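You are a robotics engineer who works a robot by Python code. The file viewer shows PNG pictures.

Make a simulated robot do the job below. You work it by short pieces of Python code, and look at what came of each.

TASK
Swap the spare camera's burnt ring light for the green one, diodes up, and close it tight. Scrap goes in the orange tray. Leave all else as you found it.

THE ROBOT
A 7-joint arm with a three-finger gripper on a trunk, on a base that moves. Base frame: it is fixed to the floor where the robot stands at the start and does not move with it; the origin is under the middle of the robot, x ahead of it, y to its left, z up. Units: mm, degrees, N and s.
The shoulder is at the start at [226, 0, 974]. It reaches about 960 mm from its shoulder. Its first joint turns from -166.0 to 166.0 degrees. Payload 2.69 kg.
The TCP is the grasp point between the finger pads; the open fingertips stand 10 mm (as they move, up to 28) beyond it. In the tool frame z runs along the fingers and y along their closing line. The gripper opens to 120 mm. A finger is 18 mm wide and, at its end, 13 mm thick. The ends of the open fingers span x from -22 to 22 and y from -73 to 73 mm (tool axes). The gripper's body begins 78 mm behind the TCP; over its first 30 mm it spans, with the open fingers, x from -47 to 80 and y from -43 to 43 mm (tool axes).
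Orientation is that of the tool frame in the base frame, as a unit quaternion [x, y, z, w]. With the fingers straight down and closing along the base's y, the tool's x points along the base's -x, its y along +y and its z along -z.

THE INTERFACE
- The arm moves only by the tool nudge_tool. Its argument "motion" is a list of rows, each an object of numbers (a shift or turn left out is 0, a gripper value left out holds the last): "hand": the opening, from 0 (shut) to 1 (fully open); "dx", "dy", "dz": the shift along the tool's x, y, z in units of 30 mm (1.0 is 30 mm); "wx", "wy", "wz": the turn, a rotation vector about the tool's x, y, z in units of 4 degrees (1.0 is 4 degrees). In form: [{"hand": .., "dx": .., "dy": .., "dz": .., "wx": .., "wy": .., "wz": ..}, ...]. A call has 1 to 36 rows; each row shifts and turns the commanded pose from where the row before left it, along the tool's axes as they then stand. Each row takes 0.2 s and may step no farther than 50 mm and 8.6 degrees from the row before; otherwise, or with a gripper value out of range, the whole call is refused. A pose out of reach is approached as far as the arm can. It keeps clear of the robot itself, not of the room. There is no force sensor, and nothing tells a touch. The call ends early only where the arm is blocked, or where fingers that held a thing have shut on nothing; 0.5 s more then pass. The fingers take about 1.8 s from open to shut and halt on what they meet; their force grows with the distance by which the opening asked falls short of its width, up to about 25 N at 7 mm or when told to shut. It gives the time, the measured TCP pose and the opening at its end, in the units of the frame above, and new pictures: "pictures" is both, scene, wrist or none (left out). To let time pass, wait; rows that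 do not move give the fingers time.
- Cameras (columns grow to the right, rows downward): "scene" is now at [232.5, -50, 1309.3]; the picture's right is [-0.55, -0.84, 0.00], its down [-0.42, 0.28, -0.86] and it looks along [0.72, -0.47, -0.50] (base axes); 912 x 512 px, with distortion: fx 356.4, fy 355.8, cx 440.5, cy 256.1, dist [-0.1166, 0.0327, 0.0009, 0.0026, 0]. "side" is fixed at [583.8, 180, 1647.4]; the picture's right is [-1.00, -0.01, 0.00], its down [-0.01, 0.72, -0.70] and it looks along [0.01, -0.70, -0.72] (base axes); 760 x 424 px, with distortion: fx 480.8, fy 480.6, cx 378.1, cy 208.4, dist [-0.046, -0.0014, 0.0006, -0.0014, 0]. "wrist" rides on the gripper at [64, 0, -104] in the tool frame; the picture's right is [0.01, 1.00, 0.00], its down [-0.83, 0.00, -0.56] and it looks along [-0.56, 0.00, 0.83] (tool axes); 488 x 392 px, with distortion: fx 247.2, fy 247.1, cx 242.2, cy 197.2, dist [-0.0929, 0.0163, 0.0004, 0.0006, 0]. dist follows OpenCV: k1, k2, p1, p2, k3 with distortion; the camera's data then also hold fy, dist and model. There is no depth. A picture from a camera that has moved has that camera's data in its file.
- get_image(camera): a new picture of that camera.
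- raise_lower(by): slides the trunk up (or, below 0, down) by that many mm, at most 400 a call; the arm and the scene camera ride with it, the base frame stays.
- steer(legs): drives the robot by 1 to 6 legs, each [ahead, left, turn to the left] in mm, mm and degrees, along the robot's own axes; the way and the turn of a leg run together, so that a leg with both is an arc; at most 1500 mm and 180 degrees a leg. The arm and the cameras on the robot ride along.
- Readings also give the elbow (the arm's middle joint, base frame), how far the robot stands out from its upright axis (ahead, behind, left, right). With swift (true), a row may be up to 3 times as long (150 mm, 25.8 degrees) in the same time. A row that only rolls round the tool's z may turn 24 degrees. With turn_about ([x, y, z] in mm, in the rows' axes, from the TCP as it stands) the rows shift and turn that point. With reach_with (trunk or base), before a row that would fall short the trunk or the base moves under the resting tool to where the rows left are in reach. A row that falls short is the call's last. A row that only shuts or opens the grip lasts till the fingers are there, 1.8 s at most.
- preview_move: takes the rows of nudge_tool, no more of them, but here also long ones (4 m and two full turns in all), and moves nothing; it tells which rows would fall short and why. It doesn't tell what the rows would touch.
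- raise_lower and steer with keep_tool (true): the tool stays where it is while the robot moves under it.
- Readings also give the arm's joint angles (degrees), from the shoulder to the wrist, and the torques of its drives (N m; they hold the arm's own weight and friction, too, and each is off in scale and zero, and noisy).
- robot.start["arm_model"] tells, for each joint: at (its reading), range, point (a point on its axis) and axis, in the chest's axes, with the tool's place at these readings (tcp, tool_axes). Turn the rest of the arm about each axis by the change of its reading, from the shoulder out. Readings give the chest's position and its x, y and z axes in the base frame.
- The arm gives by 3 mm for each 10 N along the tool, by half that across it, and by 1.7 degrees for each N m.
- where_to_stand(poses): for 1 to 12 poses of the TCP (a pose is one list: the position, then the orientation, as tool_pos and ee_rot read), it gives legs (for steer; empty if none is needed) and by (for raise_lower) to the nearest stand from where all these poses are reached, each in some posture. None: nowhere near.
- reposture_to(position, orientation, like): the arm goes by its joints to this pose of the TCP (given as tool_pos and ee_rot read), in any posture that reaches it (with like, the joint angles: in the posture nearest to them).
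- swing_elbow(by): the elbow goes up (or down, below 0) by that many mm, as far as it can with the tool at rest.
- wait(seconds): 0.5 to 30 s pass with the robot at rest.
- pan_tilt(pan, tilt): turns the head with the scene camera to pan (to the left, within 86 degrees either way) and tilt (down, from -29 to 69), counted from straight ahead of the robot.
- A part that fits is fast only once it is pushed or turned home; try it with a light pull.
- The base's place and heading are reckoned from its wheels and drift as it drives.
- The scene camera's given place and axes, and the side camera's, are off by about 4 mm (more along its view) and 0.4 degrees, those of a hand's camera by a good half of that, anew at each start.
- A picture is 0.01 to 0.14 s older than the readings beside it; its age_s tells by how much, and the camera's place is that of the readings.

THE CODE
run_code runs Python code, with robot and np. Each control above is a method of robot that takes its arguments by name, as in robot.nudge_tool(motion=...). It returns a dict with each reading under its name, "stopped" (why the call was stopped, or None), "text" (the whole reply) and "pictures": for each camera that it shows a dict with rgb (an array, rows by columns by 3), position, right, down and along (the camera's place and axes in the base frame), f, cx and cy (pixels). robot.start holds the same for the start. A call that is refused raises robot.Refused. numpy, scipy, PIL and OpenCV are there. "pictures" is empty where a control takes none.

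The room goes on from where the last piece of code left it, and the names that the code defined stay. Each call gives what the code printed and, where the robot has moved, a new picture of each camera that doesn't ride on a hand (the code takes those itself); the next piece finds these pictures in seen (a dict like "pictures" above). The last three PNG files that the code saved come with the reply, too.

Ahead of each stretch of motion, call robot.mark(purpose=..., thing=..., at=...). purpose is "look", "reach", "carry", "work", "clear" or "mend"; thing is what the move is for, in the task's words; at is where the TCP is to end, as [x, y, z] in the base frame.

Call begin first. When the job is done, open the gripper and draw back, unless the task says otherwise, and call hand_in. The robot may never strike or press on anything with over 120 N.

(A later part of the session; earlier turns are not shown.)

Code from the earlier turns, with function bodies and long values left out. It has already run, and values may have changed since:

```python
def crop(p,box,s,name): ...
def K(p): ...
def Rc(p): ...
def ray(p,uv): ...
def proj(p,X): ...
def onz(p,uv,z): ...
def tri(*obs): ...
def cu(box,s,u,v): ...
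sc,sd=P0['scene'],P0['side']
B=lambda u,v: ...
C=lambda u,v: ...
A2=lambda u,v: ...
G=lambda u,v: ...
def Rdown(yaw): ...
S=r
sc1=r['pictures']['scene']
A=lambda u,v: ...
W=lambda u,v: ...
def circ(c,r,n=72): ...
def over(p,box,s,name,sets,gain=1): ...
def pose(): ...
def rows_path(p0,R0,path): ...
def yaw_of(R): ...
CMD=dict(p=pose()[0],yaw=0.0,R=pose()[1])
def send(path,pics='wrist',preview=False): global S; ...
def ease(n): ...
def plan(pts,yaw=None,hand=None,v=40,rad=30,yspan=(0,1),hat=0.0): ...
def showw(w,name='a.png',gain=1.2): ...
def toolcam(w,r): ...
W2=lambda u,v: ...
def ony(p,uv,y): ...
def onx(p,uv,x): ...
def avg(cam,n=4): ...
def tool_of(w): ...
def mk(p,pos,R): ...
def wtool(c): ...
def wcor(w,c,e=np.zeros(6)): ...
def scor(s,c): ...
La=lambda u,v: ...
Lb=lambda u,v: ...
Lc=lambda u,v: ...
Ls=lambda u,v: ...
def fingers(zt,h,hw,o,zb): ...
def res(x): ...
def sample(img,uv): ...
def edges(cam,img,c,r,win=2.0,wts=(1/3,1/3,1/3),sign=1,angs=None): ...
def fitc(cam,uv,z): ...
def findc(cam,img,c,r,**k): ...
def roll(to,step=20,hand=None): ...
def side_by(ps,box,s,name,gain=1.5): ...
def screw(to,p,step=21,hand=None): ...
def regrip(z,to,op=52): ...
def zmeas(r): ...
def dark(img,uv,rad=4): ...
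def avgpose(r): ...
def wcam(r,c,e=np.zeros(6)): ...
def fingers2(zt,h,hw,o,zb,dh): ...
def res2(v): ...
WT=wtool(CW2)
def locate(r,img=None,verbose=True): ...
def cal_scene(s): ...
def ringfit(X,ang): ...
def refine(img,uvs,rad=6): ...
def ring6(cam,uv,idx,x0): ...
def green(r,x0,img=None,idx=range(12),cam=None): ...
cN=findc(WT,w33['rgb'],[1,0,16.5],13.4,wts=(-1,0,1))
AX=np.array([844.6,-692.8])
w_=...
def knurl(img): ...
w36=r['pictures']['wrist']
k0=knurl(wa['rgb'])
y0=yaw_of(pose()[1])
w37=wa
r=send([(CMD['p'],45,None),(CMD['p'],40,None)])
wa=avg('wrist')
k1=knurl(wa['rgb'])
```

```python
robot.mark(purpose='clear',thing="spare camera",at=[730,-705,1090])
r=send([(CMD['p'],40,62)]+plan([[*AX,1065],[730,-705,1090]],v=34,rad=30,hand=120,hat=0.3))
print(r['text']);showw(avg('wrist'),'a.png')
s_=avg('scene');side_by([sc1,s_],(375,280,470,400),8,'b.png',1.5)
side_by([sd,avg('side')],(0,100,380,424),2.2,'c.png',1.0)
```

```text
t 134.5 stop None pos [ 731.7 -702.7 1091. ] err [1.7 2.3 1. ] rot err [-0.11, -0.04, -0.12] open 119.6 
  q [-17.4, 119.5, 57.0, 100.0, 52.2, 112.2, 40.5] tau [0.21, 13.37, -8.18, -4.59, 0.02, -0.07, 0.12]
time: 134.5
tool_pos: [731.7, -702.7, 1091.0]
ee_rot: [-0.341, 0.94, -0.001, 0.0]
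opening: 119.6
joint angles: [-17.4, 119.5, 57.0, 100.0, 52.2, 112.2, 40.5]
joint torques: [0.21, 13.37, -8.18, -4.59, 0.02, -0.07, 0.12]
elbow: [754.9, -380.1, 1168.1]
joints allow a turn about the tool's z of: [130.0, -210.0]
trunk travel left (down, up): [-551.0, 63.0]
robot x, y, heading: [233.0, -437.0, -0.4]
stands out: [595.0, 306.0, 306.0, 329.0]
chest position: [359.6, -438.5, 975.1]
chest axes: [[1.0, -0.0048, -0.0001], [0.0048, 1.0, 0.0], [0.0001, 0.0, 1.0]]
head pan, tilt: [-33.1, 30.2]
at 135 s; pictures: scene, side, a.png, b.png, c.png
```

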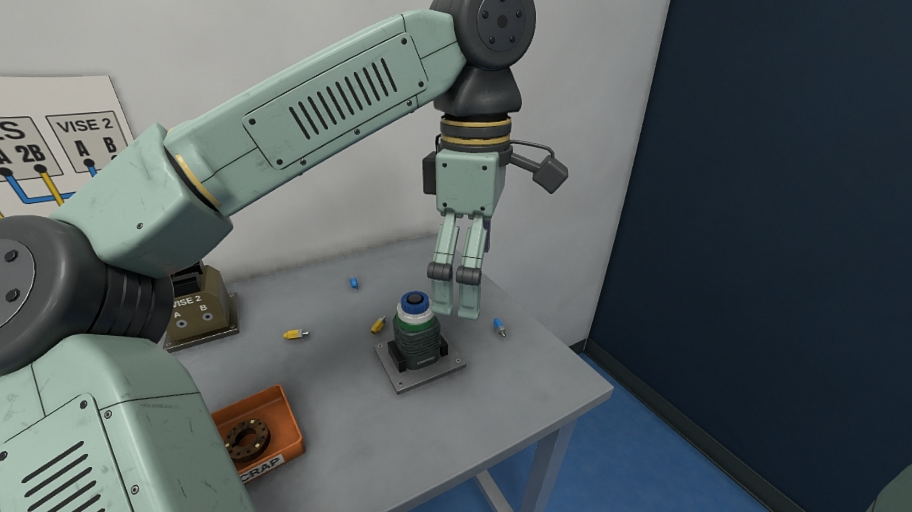

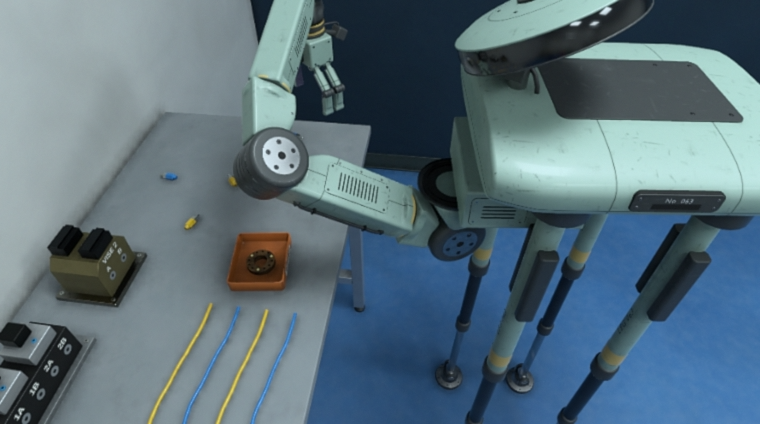

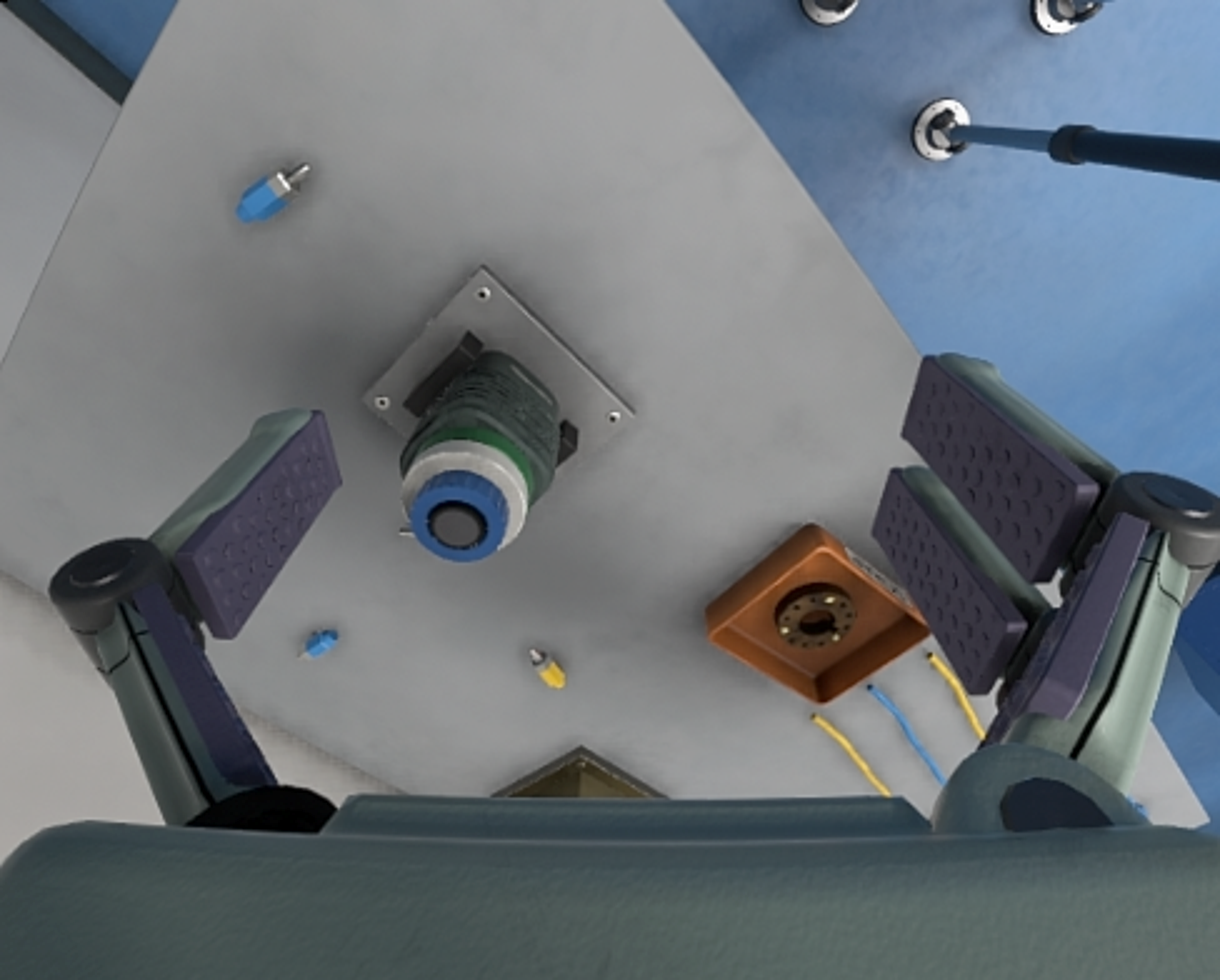

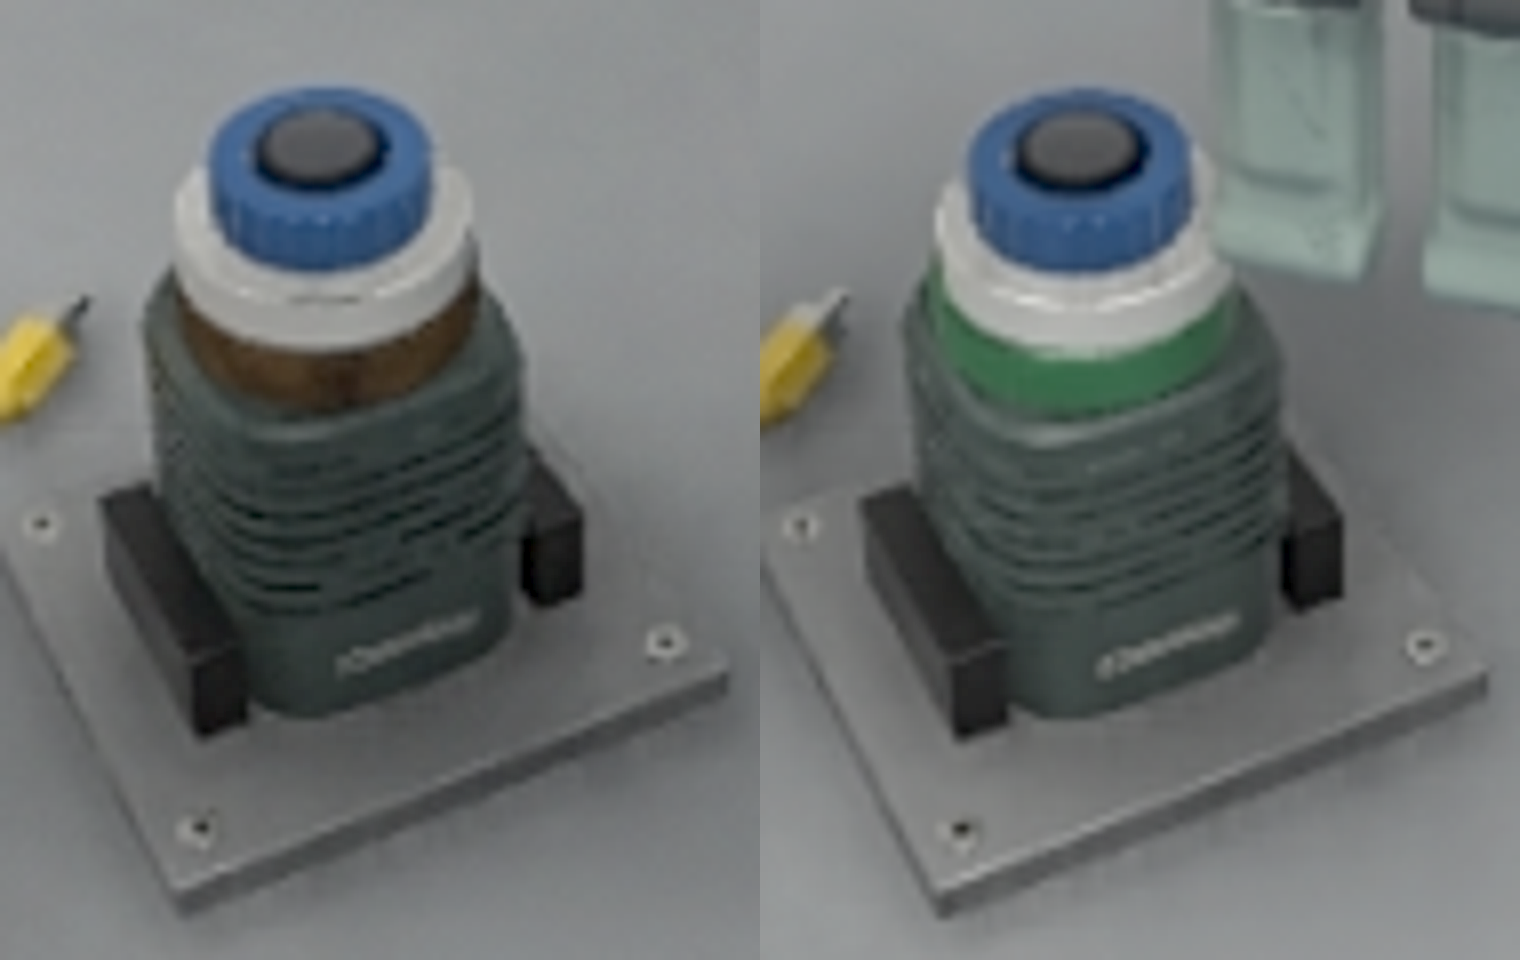

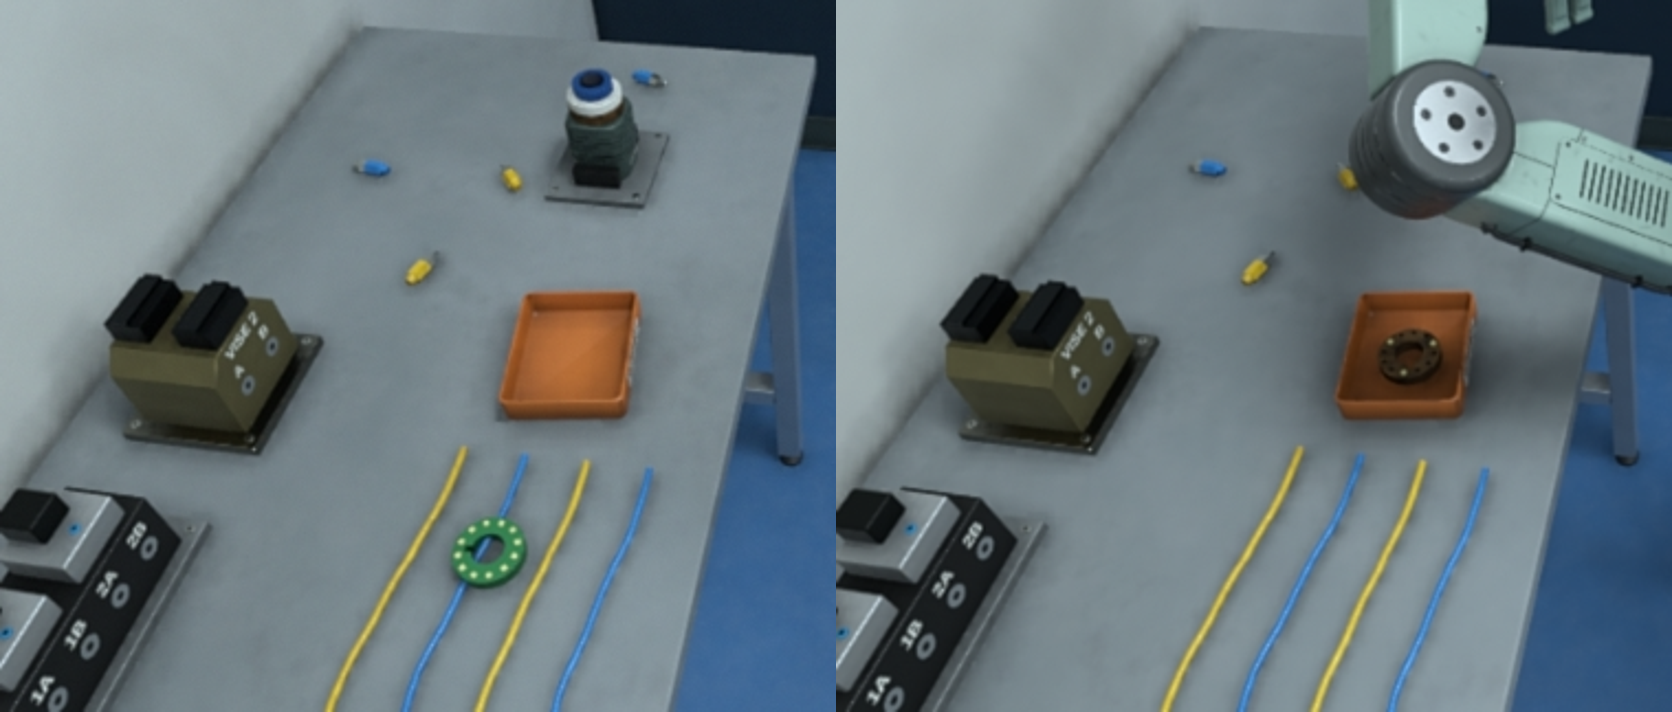

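Request:
hand_in()

```text
Handed in.
```

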